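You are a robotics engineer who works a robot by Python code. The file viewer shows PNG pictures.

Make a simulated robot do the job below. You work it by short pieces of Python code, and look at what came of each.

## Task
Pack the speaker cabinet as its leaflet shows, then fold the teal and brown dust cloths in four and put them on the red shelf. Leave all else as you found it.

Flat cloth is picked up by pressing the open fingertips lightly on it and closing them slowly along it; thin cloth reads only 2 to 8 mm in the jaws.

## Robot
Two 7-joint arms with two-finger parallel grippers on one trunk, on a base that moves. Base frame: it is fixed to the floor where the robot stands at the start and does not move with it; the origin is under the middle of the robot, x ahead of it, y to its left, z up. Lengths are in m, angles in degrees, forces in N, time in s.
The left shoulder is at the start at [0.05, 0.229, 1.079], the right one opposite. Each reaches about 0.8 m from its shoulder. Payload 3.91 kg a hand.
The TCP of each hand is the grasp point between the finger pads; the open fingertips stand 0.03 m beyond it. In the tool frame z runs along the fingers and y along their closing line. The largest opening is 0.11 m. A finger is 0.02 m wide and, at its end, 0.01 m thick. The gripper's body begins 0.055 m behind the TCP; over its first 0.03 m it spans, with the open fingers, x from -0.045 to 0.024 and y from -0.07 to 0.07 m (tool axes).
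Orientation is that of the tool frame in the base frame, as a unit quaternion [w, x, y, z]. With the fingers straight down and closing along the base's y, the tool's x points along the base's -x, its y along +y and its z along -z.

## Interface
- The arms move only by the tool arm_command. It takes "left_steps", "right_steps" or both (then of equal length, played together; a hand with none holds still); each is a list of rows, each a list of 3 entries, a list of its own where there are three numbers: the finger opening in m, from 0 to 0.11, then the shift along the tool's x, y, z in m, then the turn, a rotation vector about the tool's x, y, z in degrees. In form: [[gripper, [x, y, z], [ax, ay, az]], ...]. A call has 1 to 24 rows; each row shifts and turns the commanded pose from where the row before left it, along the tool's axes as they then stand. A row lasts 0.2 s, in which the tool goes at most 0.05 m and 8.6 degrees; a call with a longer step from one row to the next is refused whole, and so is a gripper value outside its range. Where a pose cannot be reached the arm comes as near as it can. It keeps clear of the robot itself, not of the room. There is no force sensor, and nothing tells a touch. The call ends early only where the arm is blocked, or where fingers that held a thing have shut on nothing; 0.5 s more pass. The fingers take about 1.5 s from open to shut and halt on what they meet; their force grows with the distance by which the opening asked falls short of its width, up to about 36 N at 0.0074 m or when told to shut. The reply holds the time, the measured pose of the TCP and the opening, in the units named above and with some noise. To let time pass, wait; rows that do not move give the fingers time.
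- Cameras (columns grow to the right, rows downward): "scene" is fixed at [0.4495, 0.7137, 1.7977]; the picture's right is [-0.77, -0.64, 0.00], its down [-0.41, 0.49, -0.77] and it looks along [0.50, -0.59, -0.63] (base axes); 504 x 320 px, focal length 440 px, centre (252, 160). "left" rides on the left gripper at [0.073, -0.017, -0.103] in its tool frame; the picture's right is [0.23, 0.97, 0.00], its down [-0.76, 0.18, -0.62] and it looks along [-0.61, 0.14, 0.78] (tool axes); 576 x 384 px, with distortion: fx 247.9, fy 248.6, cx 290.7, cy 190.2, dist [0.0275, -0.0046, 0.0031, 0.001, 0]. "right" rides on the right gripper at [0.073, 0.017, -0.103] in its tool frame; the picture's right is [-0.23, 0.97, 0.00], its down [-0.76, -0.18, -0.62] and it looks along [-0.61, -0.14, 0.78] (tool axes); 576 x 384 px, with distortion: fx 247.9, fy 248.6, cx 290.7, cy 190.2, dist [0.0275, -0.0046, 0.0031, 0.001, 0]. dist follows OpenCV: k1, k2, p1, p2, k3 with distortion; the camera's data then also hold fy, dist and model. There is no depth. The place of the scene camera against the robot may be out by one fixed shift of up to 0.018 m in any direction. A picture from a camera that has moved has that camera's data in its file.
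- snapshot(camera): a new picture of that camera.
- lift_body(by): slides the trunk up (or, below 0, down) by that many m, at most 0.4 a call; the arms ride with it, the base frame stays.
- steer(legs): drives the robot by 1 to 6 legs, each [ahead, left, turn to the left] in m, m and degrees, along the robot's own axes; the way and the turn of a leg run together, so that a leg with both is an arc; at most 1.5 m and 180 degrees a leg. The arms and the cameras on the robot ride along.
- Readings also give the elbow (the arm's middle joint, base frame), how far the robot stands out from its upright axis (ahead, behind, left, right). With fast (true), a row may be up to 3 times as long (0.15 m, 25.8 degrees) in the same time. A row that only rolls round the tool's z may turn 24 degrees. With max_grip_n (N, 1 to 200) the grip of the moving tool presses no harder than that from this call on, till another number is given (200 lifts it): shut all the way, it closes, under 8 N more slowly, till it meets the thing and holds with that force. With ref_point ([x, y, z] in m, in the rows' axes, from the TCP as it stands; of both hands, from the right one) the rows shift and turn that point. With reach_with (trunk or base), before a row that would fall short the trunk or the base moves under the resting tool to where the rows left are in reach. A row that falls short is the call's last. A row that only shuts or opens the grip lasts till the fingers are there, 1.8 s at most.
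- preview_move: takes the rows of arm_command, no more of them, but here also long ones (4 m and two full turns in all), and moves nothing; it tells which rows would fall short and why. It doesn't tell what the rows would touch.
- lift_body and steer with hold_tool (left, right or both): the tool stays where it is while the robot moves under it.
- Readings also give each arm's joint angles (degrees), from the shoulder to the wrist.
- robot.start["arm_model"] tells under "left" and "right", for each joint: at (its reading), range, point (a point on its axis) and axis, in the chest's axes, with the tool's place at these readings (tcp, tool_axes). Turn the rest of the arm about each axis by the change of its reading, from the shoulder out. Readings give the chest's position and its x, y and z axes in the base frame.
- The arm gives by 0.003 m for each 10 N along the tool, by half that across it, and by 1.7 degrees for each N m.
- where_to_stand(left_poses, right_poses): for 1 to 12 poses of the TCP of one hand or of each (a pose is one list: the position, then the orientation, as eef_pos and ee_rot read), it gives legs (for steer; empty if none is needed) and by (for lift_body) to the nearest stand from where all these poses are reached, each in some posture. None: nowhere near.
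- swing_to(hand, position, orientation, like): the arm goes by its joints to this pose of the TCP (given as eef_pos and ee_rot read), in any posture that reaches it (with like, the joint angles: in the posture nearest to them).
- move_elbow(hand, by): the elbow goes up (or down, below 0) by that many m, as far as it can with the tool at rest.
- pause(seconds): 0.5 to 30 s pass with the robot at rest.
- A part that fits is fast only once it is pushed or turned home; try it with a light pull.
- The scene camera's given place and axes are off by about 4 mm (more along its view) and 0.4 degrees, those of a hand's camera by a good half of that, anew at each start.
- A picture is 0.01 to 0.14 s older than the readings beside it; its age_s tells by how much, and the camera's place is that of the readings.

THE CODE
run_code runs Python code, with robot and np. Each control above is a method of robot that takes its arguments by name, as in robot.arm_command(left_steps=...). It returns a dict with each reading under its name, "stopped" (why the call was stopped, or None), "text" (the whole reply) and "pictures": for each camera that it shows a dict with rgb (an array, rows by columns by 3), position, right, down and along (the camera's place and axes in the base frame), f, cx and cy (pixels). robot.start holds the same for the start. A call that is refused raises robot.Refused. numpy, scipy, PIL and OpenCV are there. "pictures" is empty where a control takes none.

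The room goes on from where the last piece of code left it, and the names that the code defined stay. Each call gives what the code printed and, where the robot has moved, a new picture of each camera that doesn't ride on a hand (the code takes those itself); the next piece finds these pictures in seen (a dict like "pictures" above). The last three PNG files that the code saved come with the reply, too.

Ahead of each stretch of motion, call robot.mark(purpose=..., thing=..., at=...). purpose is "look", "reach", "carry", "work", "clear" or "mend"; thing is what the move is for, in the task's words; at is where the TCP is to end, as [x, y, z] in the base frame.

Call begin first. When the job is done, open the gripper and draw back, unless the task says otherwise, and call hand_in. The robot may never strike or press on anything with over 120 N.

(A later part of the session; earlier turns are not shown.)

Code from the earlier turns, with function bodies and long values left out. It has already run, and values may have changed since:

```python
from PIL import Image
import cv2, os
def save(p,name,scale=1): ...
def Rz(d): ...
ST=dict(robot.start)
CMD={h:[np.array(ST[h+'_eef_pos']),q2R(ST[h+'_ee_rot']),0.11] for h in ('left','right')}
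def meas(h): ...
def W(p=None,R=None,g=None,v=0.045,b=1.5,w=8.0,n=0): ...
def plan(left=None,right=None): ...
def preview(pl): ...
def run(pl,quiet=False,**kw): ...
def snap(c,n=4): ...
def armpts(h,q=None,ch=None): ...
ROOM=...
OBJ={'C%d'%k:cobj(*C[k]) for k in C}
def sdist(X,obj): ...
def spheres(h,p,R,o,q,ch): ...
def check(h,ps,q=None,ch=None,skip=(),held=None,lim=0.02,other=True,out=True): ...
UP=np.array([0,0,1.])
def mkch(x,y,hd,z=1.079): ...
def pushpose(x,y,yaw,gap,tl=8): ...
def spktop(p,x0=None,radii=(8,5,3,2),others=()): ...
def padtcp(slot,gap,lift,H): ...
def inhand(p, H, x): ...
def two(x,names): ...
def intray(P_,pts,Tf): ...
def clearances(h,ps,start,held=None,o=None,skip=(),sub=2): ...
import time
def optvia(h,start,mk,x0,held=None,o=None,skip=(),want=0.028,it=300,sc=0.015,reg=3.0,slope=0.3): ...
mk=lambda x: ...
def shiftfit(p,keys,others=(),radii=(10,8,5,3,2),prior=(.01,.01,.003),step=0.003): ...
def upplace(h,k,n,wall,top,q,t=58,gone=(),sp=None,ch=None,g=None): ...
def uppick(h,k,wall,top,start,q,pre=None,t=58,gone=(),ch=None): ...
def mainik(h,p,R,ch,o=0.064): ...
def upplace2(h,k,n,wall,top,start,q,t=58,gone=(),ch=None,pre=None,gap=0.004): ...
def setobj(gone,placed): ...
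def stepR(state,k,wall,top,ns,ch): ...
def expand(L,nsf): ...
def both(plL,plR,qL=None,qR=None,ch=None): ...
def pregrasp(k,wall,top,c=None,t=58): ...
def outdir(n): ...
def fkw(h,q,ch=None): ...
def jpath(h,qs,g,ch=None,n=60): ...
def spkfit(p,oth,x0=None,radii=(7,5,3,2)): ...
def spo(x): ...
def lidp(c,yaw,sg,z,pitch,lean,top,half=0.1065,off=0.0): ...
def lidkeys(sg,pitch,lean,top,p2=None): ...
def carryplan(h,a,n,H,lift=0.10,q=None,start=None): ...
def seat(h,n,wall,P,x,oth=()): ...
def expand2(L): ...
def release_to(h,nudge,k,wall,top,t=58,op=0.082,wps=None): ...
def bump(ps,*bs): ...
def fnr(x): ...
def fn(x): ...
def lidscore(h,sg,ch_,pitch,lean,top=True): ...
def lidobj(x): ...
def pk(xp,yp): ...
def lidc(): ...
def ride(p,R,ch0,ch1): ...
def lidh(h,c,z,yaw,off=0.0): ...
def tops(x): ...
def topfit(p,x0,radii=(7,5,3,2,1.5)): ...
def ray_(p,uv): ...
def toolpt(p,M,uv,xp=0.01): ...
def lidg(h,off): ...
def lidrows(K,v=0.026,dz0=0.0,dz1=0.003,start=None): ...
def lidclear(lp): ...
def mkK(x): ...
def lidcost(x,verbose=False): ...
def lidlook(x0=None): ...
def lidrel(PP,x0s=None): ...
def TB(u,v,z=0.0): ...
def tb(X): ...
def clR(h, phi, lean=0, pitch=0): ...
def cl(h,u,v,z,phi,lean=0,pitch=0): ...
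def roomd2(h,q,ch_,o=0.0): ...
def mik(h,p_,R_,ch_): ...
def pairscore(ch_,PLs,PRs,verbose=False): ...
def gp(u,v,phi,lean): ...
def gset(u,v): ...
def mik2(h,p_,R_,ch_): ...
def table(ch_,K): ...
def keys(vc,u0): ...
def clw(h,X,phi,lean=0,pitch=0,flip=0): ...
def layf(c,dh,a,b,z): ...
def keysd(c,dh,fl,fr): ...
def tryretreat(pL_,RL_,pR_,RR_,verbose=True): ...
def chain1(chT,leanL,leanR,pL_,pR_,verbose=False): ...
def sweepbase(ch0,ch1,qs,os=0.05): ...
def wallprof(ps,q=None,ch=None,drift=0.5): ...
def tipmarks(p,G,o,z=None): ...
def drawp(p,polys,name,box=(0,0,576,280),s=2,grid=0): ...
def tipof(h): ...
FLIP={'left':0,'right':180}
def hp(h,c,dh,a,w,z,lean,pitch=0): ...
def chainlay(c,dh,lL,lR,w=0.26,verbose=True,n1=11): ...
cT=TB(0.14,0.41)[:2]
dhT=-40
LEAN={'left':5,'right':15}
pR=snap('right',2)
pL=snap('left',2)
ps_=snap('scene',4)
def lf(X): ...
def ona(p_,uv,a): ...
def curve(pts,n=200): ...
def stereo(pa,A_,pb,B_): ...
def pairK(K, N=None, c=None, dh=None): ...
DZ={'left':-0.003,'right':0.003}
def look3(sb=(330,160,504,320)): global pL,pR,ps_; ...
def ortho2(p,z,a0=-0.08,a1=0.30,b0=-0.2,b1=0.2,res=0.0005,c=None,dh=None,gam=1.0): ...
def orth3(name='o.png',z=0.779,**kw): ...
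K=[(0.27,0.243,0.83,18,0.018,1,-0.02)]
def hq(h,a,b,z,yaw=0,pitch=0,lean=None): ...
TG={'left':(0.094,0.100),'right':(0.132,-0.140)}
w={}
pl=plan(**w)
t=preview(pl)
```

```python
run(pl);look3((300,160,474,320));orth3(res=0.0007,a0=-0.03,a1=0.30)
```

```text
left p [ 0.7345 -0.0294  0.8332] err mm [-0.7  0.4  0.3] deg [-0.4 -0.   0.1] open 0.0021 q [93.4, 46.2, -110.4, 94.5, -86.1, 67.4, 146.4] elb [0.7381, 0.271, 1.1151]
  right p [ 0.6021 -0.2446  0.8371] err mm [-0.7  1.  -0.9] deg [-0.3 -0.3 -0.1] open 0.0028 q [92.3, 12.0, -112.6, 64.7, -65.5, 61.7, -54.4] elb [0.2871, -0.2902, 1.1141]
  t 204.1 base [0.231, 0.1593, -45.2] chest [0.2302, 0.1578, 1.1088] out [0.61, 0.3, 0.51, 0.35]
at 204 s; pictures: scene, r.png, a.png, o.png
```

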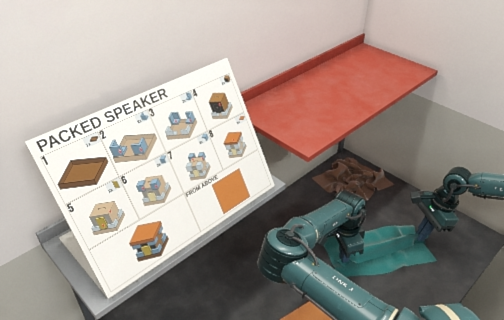

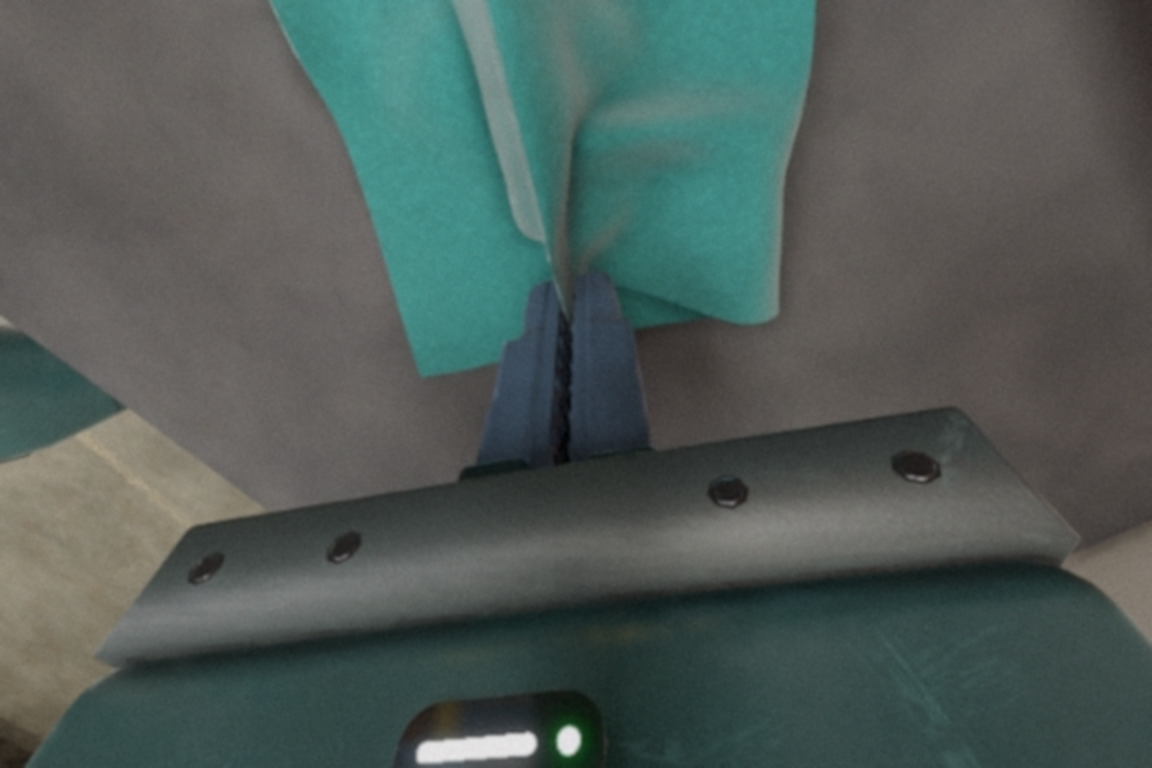

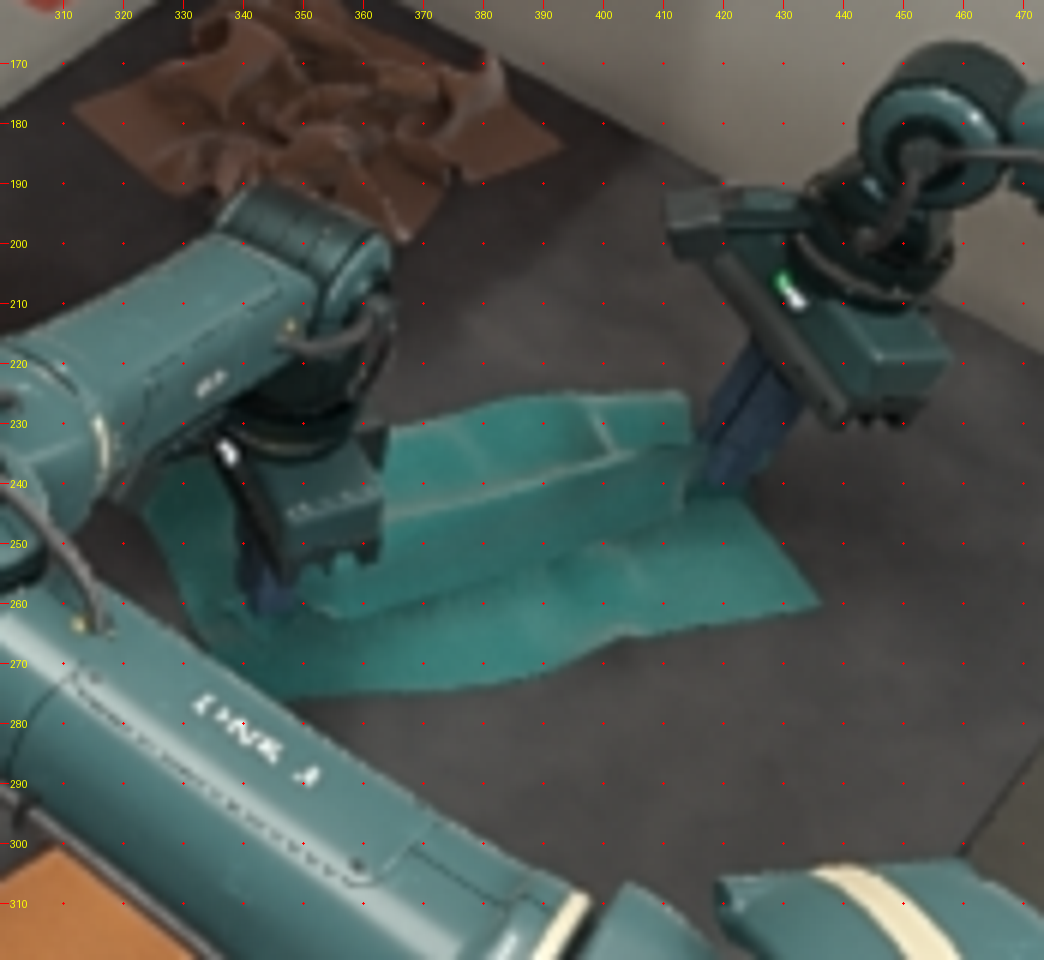

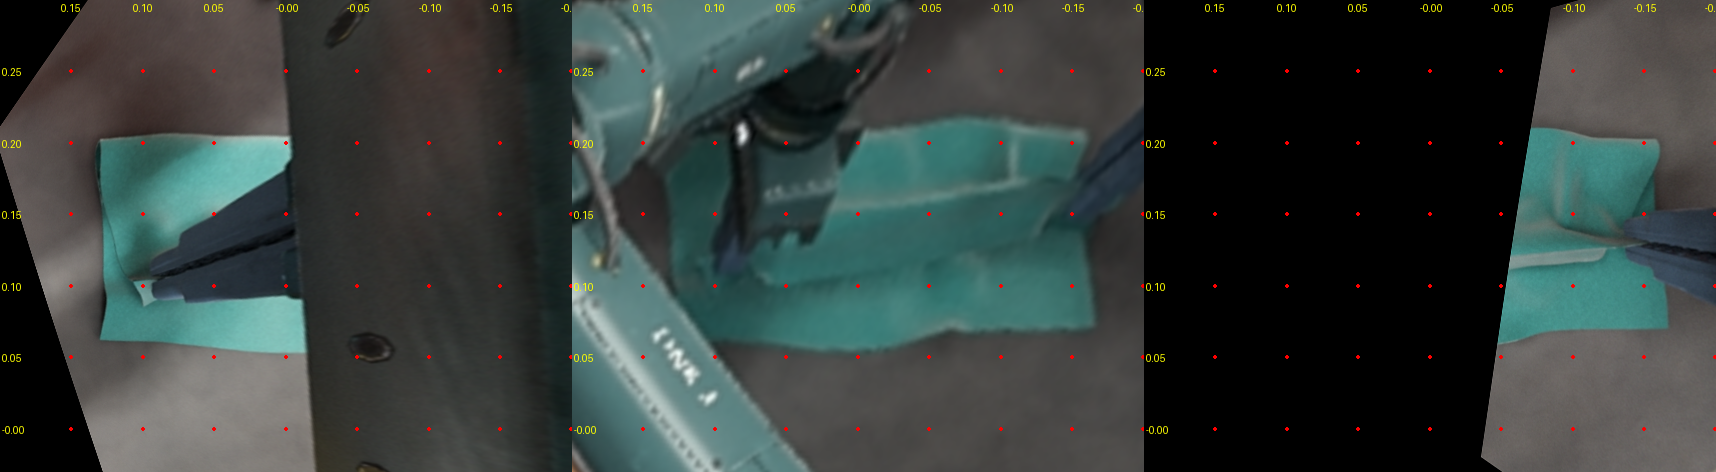

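```python
TG={'left':(0.103,0.104),'right':(0.144,-0.1365)};ZP={'left':0.780,'right':0.781}
pl=plan(**{h:[W(*hq(h,*TG[h],ZP[h]+0.005,3,0),v=0.012,b=0.5),W(*hq(h,*TG[h],ZP[h],3,0),v=0.005)] for h in TG});print(len(pl['left']),preview(pl))
run(pl);look3((300,160,474,320))
```

```text
3 every row is in reach
  left p [ 0.7385 -0.0283  0.811 ] err mm [-0.8 -0.2  4.1] deg [-0.3  0.1  0.2] open 0.0021 q [91.2, 45.2, -112.0, 91.9, -86.4, 64.5, 143.6] elb [0.7379, 0.266, 1.108]
  right p [ 0.6092 -0.2464  0.8146] err mm [-0.7  0.5  1.6] deg [-0.4 -0.1 -0.2] open 0.0028 q [89.2, 9.7, -113.0, 60.1, -66.0, 60.4, -54.9] elb [0.2974, -0.2819, 1.0978]
  t 205.3 base [0.231, 0.1594, -45.2] chest [0.2293, 0.1583, 1.1104] out [0.62, 0.3, 0.51, 0.33]
at 205 s; pictures: scene, l.png, r.png, a.png
```

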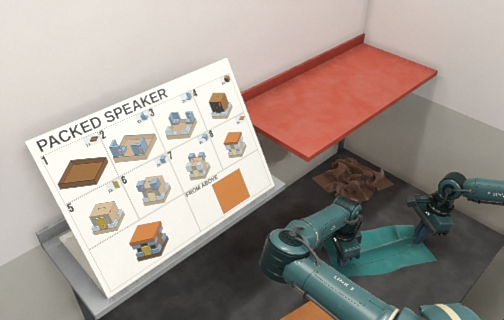

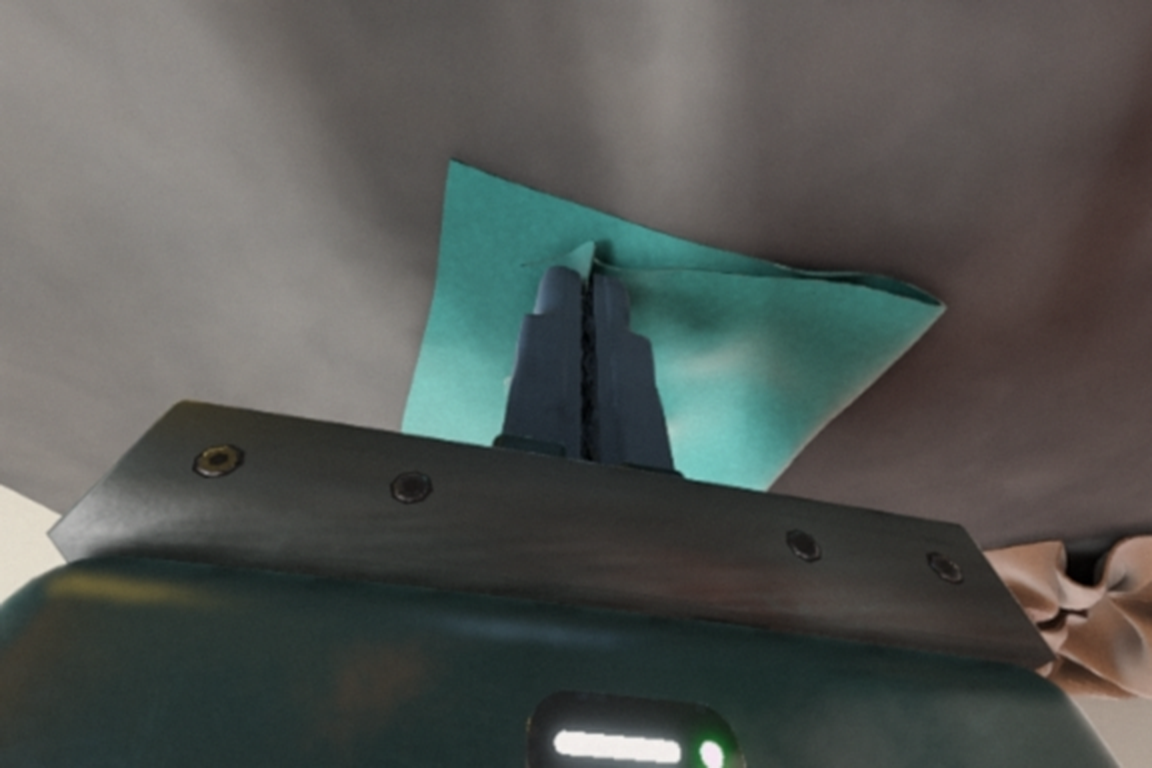

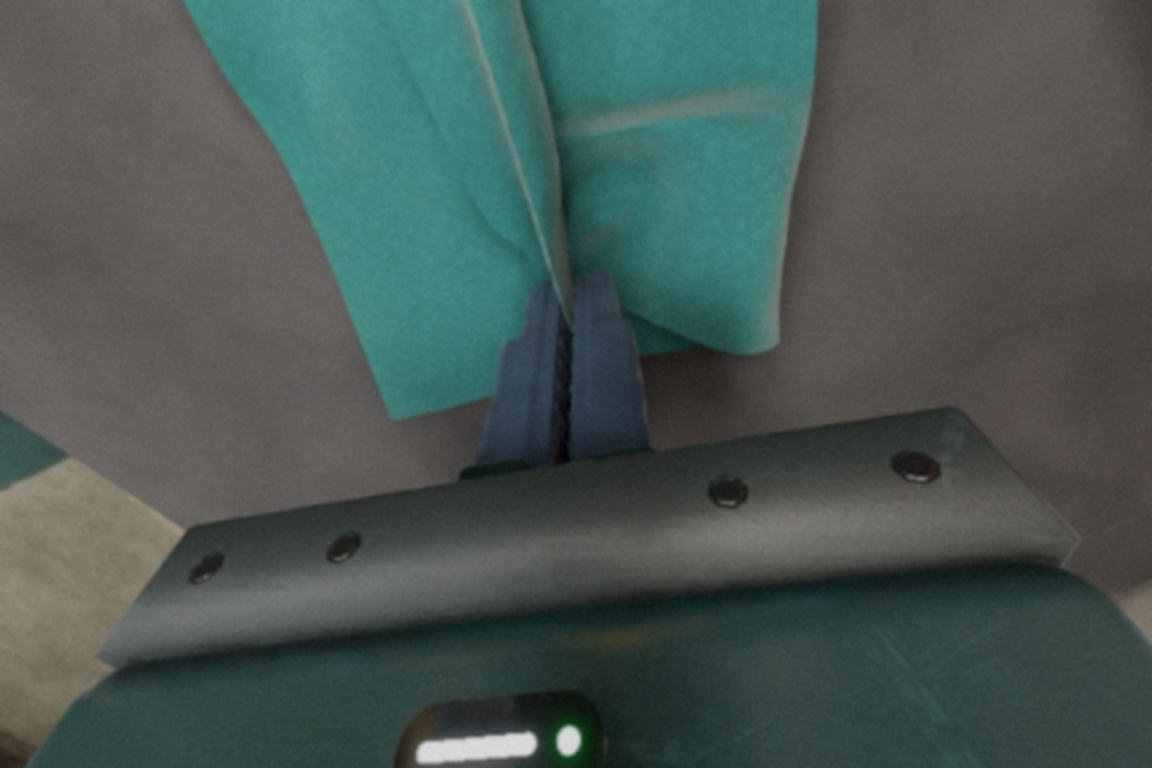

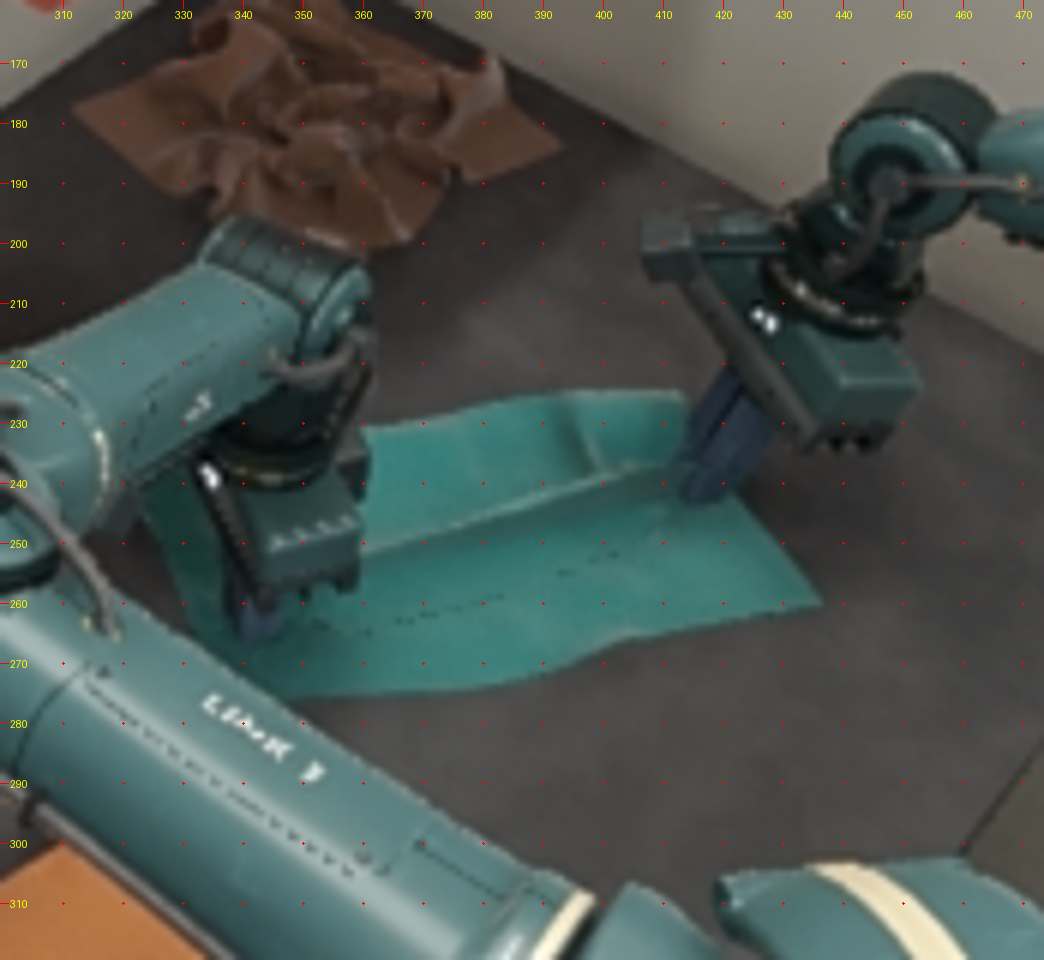

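```python
ea=Rz(dhT+3)[:,0];OP={'left':0.040,'right':0.064};pl={}
for h in TG:
    p0=CMD[h][0]+(0.0025 if h=='left' else 0.0003)*UP;n=6
    pl[h]=[(p0-ea*OP[h]/2*min(1,(i+1)/(n-1)),CMD[h][1],0.0 if i==0 else max(0.013,OP[h]*i/(n-1))) for i in range(n)]
print(preview(pl));run(pl);look3((300,160,474,320))
```

```text
every row is in reach
  left p [ 0.7224 -0.0151  0.8094] err mm [-0.9  0.9  0. ] deg [-0.1  0.1  0.3] open 0.0399 q [91.6, 47.5, -112.7, 97.5, -88.7, 64.1, 147.3] elb [0.738, 0.2779, 1.1089]
  right p [ 0.5837 -0.2279  0.8139] err mm [-0.6 -0.2  0.6] deg [-0.3 -0.1 -0.4] open 0.064 q [91.5, 14.3, -114.8, 72.1, -68.8, 56.6, -47.9] elb [0.276, -0.297, 1.11]
  t 206.8 base [0.231, 0.1593, -45.2] chest [0.2302, 0.1581, 1.1102] out [0.58, 0.3, 0.52, 0.36]
at 207 s; pictures: scene, l.png, r.png, a.png
```

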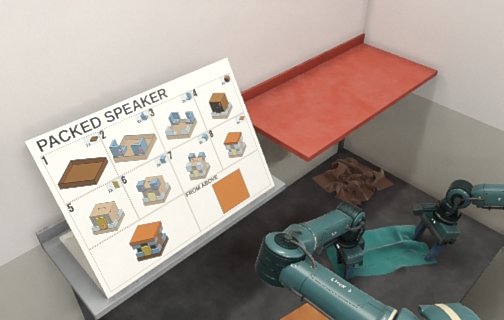

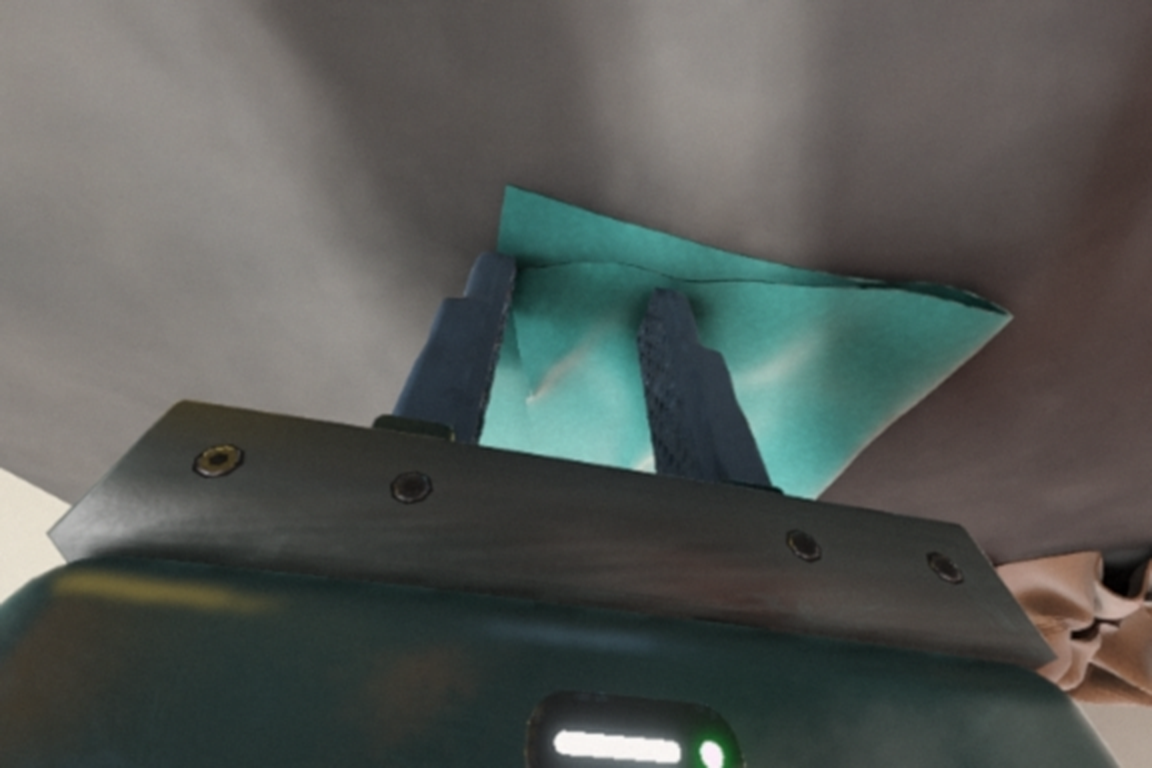

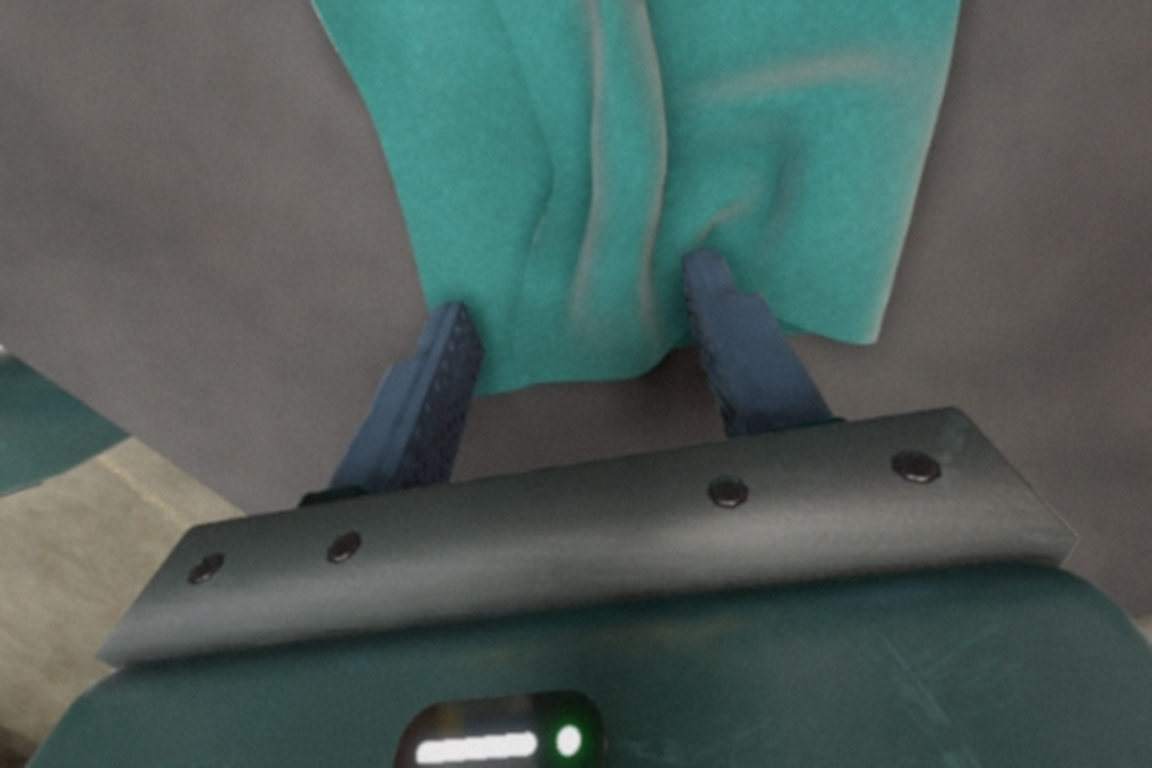

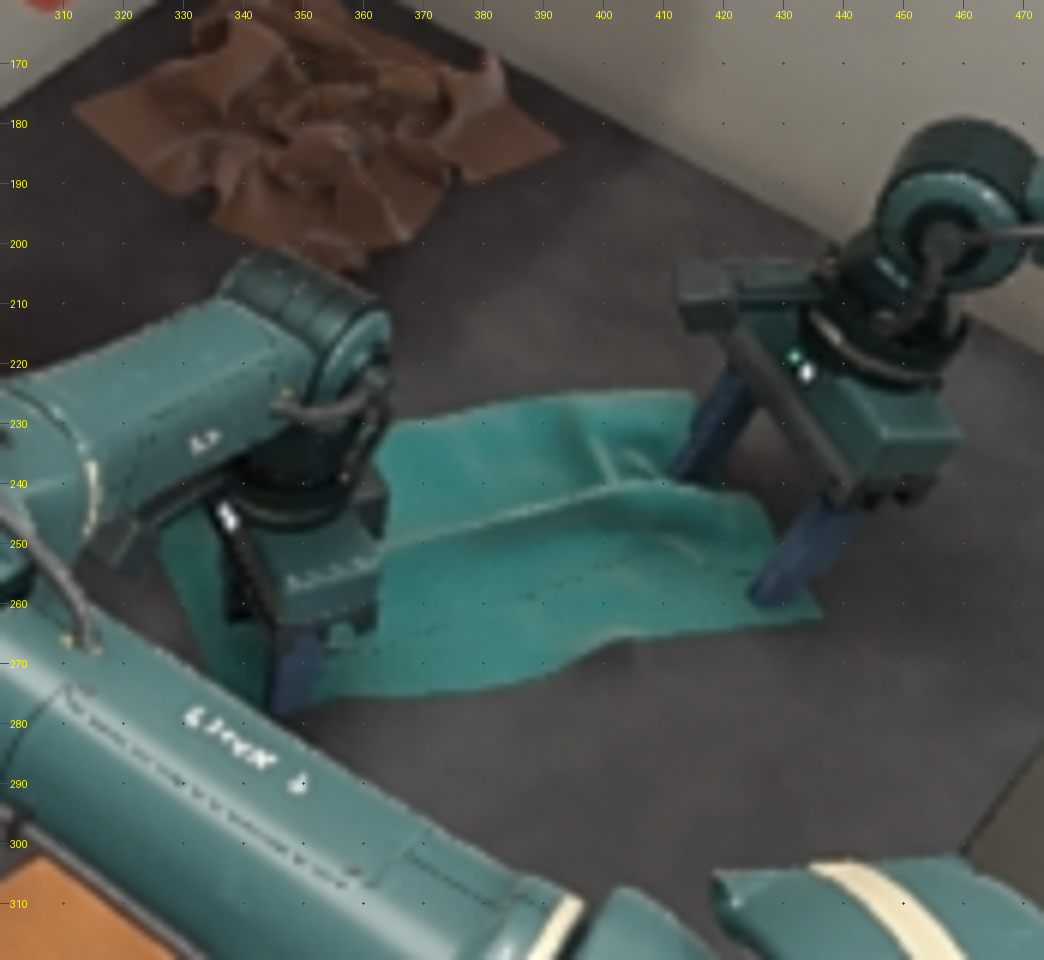

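```python
def enh(im,k=2.2):
    a=np.array(im).astype(float);b=cv2.GaussianBlur(a,(0,0),12);return Image.fromarray(np.clip(b+(a-b)*k,0,255).astype(np.uint8))
def orth3(name='o.png',z=0.779,k=2.0,**kw):
    ims=[enh(ortho2(pL,z-0.004,**kw),k),enh(ortho2(ps_,z,**kw),k),enh(ortho2(pR,z+0.003,**kw),k)];Image.fromarray(np.vstack([np.array(i) for i in ims])).save(name)
pR=snap('right',6);pL=snap('left',6);ps_=snap('scene',8)
orth3(res=0.0004,a0=0.03,a1=0.23,b0=-0.2,b1=0.16)
```

```text
at 207 s; pictures: o.png
```

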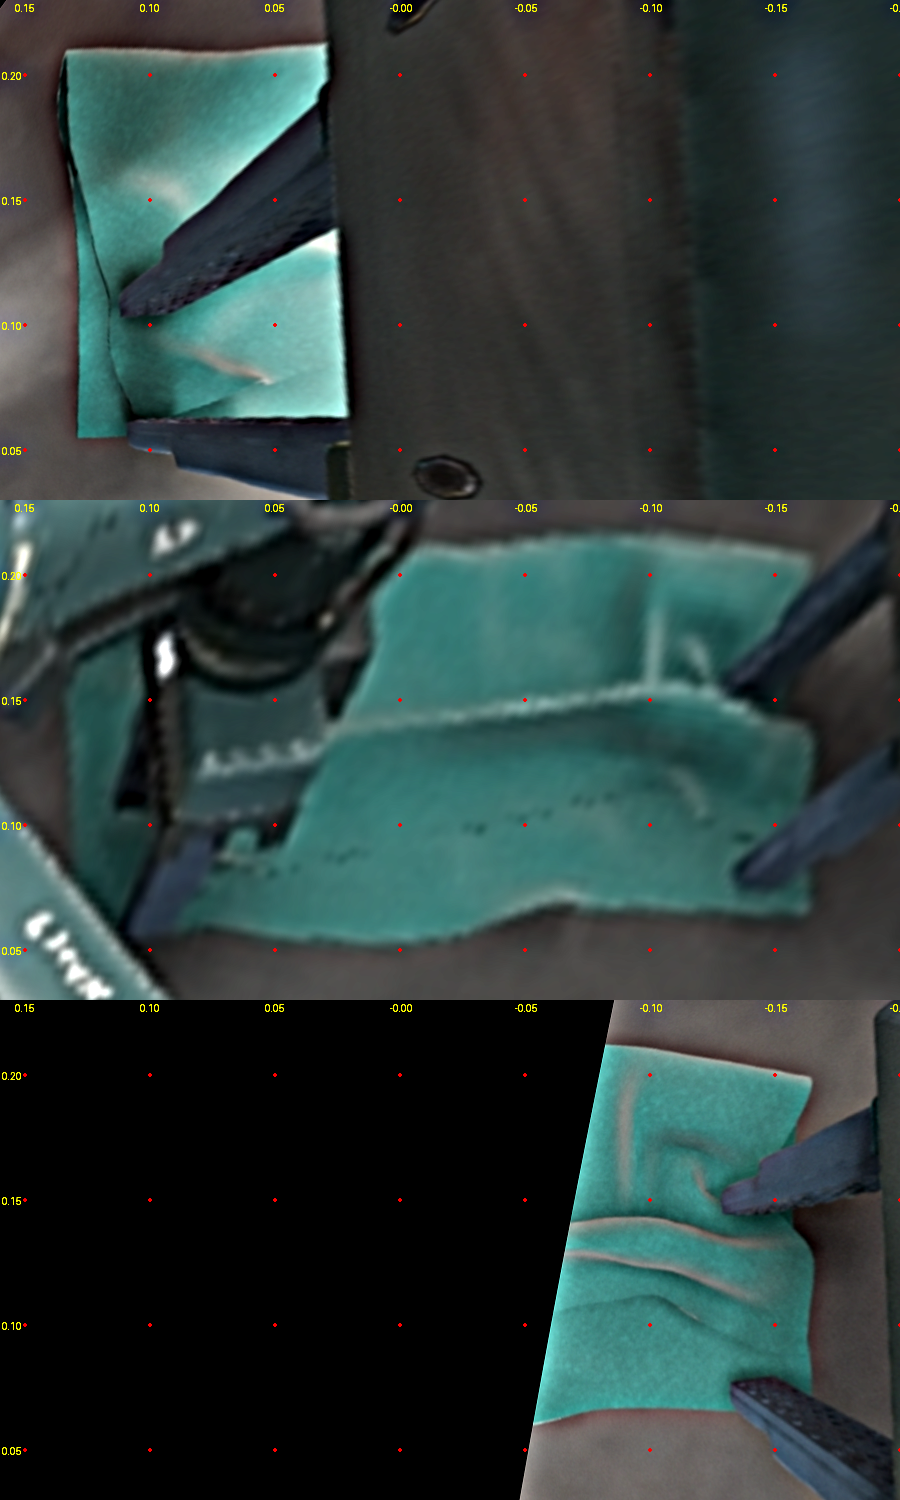

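```python
eb=Rz(dhT)[:,1];ea=Rz(dhT)[:,0]
pl={'left':[(CMD['left'][0]-0.0012*UP+eb*d_,CMD['left'][1],0.04) for d_ in(0.0,0.005,0.011,0.017,0.021)],'right':[(CMD['right'][0]-0.0005*UP,CMD['right'][1],0.064)]*5}
robot.mark(purpose='work',thing='teal dust cloth',at=pl['left'][-1][0].tolist())
print(preview(pl));run(pl);pR=snap('right',4);pL=snap('left',4);ps_=snap('scene',6);orth3(res=0.0004,a0=0.03,a1=0.23,b0=-0.2,b1=0.16)
```

```text
every row is in reach
  left p [7.359e-01 5.000e-04 8.084e-01] err mm [-0.9  0.4  0.2] deg [-0.4  0.1  0.2] open 0.0399 q [91.5, 50.4, -112.8, 97.5, -88.6, 64.1, 144.3] elb [0.7381, 0.2939, 1.1078]
  right p [ 0.5835 -0.2277  0.8137] err mm [-0.8 -0.   0.9] deg [-0.2 -0.2 -0.2] open 0.064 q [91.5, 14.3, -114.8, 72.0, -68.7, 56.6, -48.0] elb [0.276, -0.297, 1.11]
  t 208.2 base [0.231, 0.1593, -45.2] chest [0.2299, 0.1581, 1.1103] out [0.58, 0.3, 0.53, 0.36]
at 208 s; pictures: scene, o.png
```

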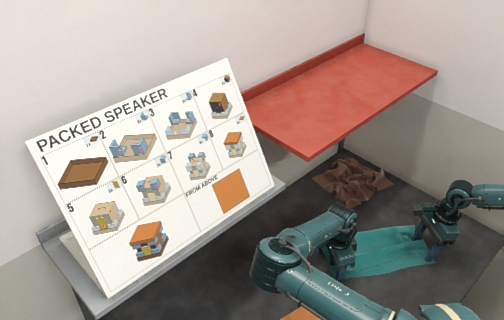

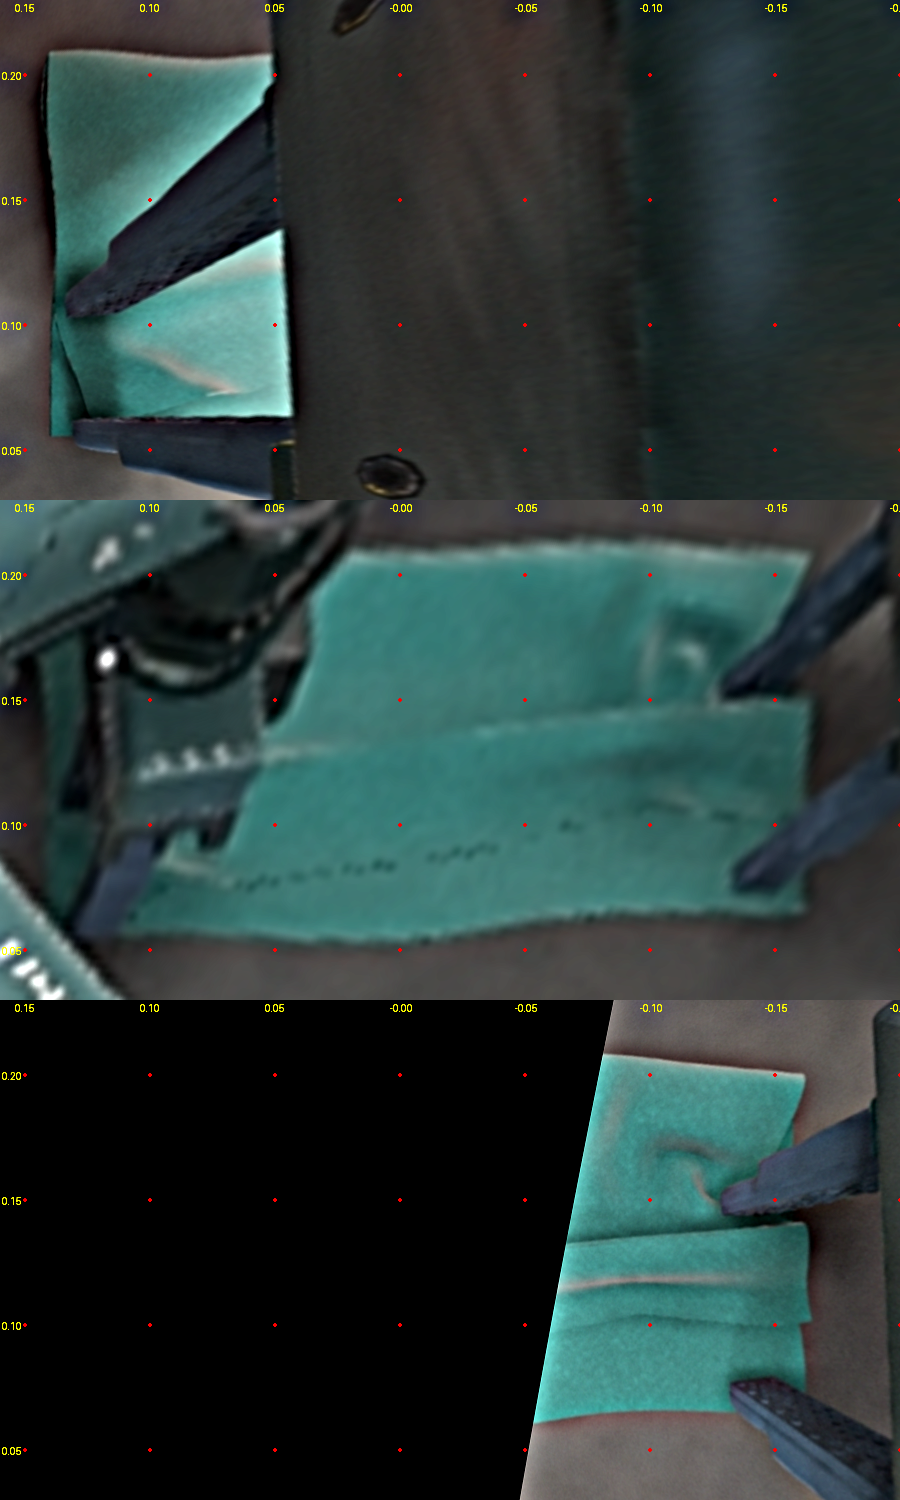

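```python
ZS=1.20
def shk(vc,dh,lL,lR,pit=(65,55,45)):
    c=TB(0.452+0.0006*(-6-dh),vc)[:2];K={}
    for k,a,z,pt in(('hang',0.115,ZS+0.145,pit[0]),('mid',0.03,ZS+0.08,pit[1]),('end',-0.065,ZS+0.012,pit[2])):
        K[k]=(clw('left',layf(c,dh,a,.059,z),dh+90,lL,pt,0),clw('right',layf(c,dh,a,-.059,z),dh+90,lR,pt,180))
    return K
def roomd2(h,q,ch_,o=0.0):
    p_,R_,_=armpts(h,q,ch_);X,r,N=spheres(h,p_,R_,o,q,ch_);N=np.array(N);r=r+0.02*np.isin(N,['elbow','upper'])+0.012*(N=='wrist');m=N!='finger'
    return min((sdist(X[m],ob)-r[m]).min() for k,ob in {**ROOM,**OBJ}.items() if k!='table')
t0=time.time();out={}
for vc in (0.225,0.41):
    o=[]
    for hd in (-6,-16,-26,-36):
      for u_,v_ in ((-0.19,0.36),(-0.19,0.42),(-0.19,0.48),(-0.19,0.54),(-0.24,0.48)):
        x_,y_=TB(u_,v_)[:2];ch_=mkch(x_,y_,hd,1.27)
        for dh in (-6,-20):
            sc_={k:round(pairscore(ch_,[a],[b])[0]) for k,(a,b) in shk(vc,dh,0,22).items()};o.append((min(sc_.values()),(round(x_,3),round(y_,3),hd),dh,sc_))
    o.sort(key=lambda s:-s[0]);print(vc)
    for s in o[:7]: print('  ',s)
print(time.time()-t0)
```

```text
0.225
   (8, (np.float64(0.259), np.float64(-0.059), -16), -6, {'hang': 13, 'mid': 10, 'end': 8})
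   (7, (np.float64(0.265), np.float64(0.001), -26), -20, {'hang': 18, 'mid': 13, 'end': 7})
   (-9, (np.float64(0.259), np.float64(-0.059), -6), -6, {'hang': -9, 'mid': 11, 'end': 3})
   (-9, (np.float64(0.259), np.float64(-0.059), -6), -20, {'hang': -9, 'mid': -9, 'end': -9})
   (-9, (np.float64(0.265), np.float64(0.001), -6), -6, {'hang': -9, 'mid': 3, 'end': 3})
   (-9, (np.float64(0.265), np.float64(0.001), -6), -20, {'hang': -9, 'mid': 2, 'end': 3})
   (-9, (np.float64(0.271), np.float64(0.061), -6), -6, {'hang': -9, 'mid': -9, 'end': -9})
0.41
   (16, (np.float64(0.265), np.float64(0.001), -16), -20, {'hang': 16, 'mid': 20, 'end': 18})
   (16, (np.float64(0.271), np.float64(0.061), -16), -20, {'hang': 16, 'mid': 20, 'end': 20})
   (16, (np.float64(0.277), np.float64(0.12), -16), -20, {'hang': 16, 'mid': 20, 'end': 20})
   (16, (np.float64(0.277), np.float64(0.12), -26), -20, {'hang': 16, 'mid': 20, 'end': 16})
   (15, (np.float64(0.265), np.float64(0.001), -6), -20, {'hang': 16, 'mid': 15, 'end': 16})
   (15, (np.float64(0.271), np.float64(0.061), -6), -20, {'hang': 15, 'mid': 20, 'end': 18})
   (14, (np.float64(0.265), np.float64(0.001), -6), -6, {'hang': 20, 'mid': 19, 'end': 14})
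3.0800187587738037
at 208 s; pictures: none, as the robot has not moved
```

```python
import time
look3()
orth3(a0=0.0,a1=0.27,b0=-0.22,b1=0.2)
save(ps_,'s.png',2)
save(pL,'l.png',2)
```

```text
at 208 s; pictures: o.png, s.png, l.png
```

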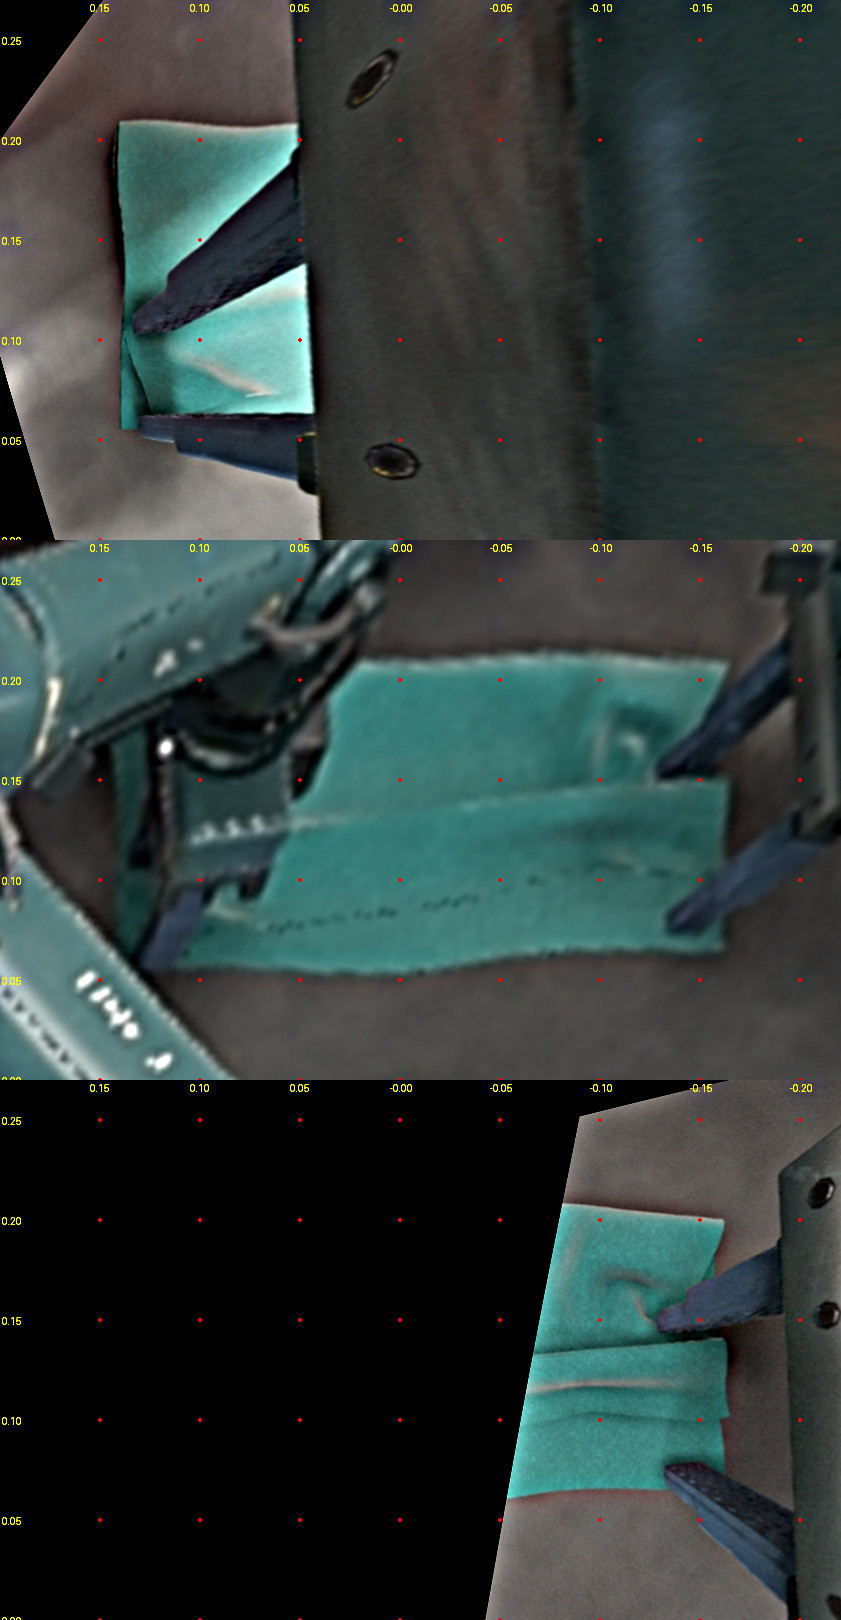

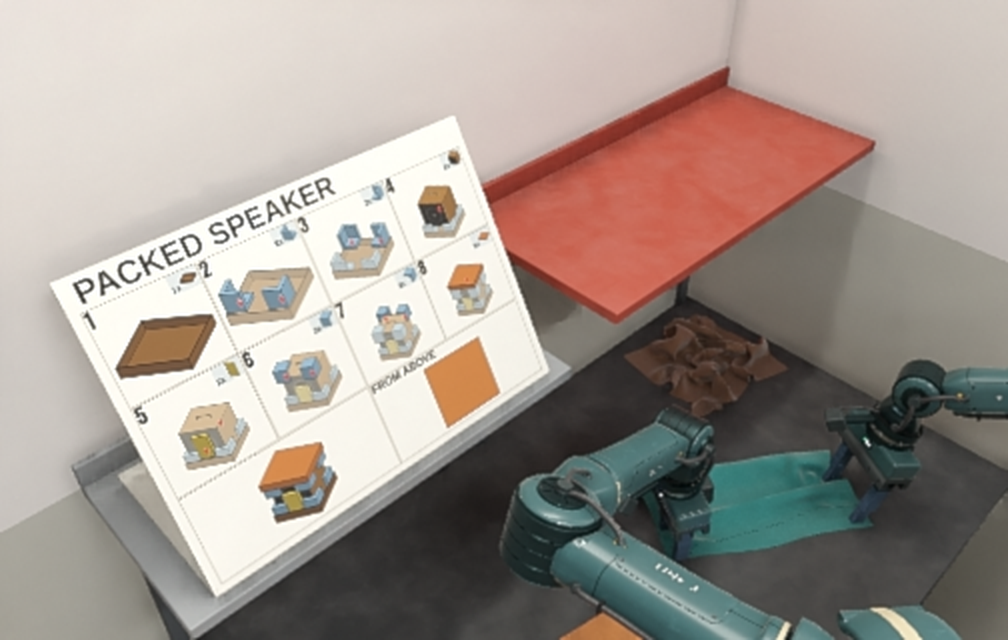

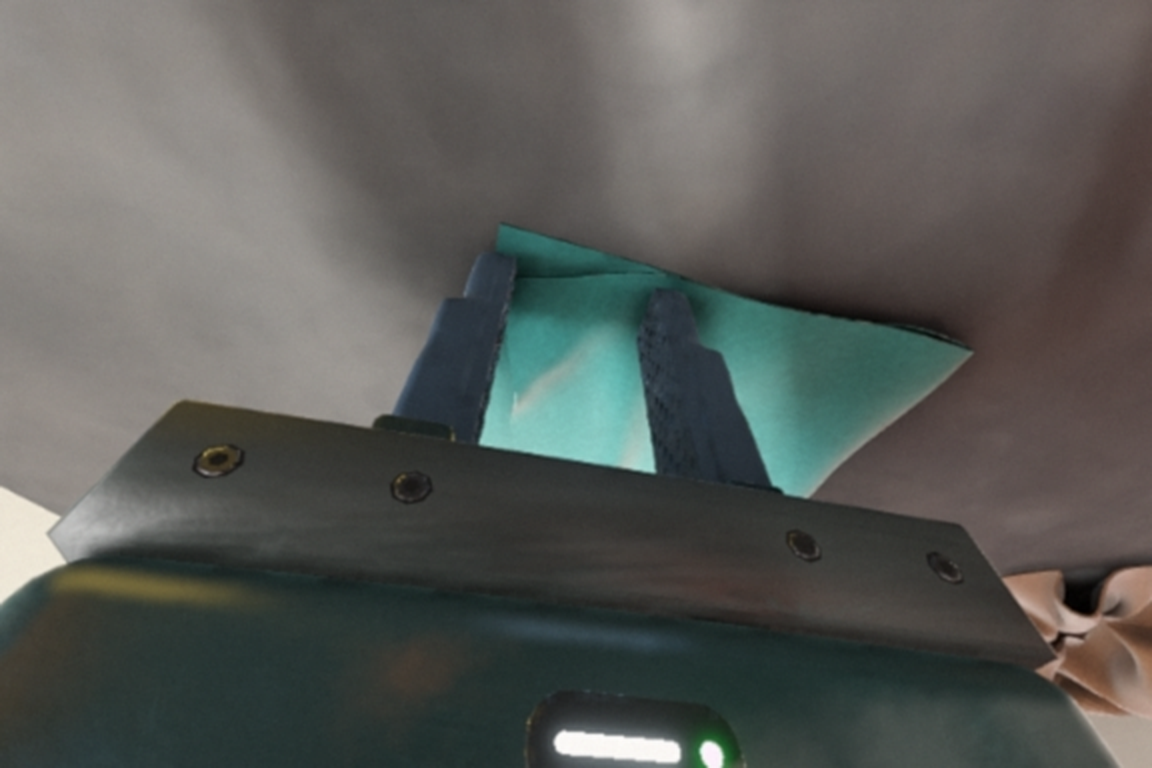

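```python
save(pR,'r.png',2)
enh(ortho2(pR,0.784,a0=0.04,a1=0.23,b0=-0.19,b1=0.0,res=0.0002),2.5).save('o.png')
for h in('left','right'):
    p,R=meas(h);o=ST[h+'_opening'];print(h,o,[lf(m.mean(0)).round(4) for m in tipmarks(None,(p,R),o)],[round(m[:,2].min(),4) for m in tipmarks(None,(p,R),o)], (Rz(-dhT)@R).round(2).tolist())
```

```text
left 0.0399 [array([0.1062, 0.1229, 0.7788]), array([0.0583, 0.1202, 0.7787])] [np.float64(0.7777), np.float64(0.7775)] [[-0.06, 1.0, 0.01], [0.99, 0.06, -0.09], [-0.09, 0.0, -1.0]]
right 0.064 [array([ 0.1476, -0.1389,  0.7844]), array([ 0.0757, -0.1424,  0.784 ])] [np.float64(0.7823), np.float64(0.7819)] [[-0.05, 1.0, -0.01], [0.96, 0.05, 0.26], [0.26, 0.0, -0.97]]
at 208 s; pictures: r.png, o.png
```

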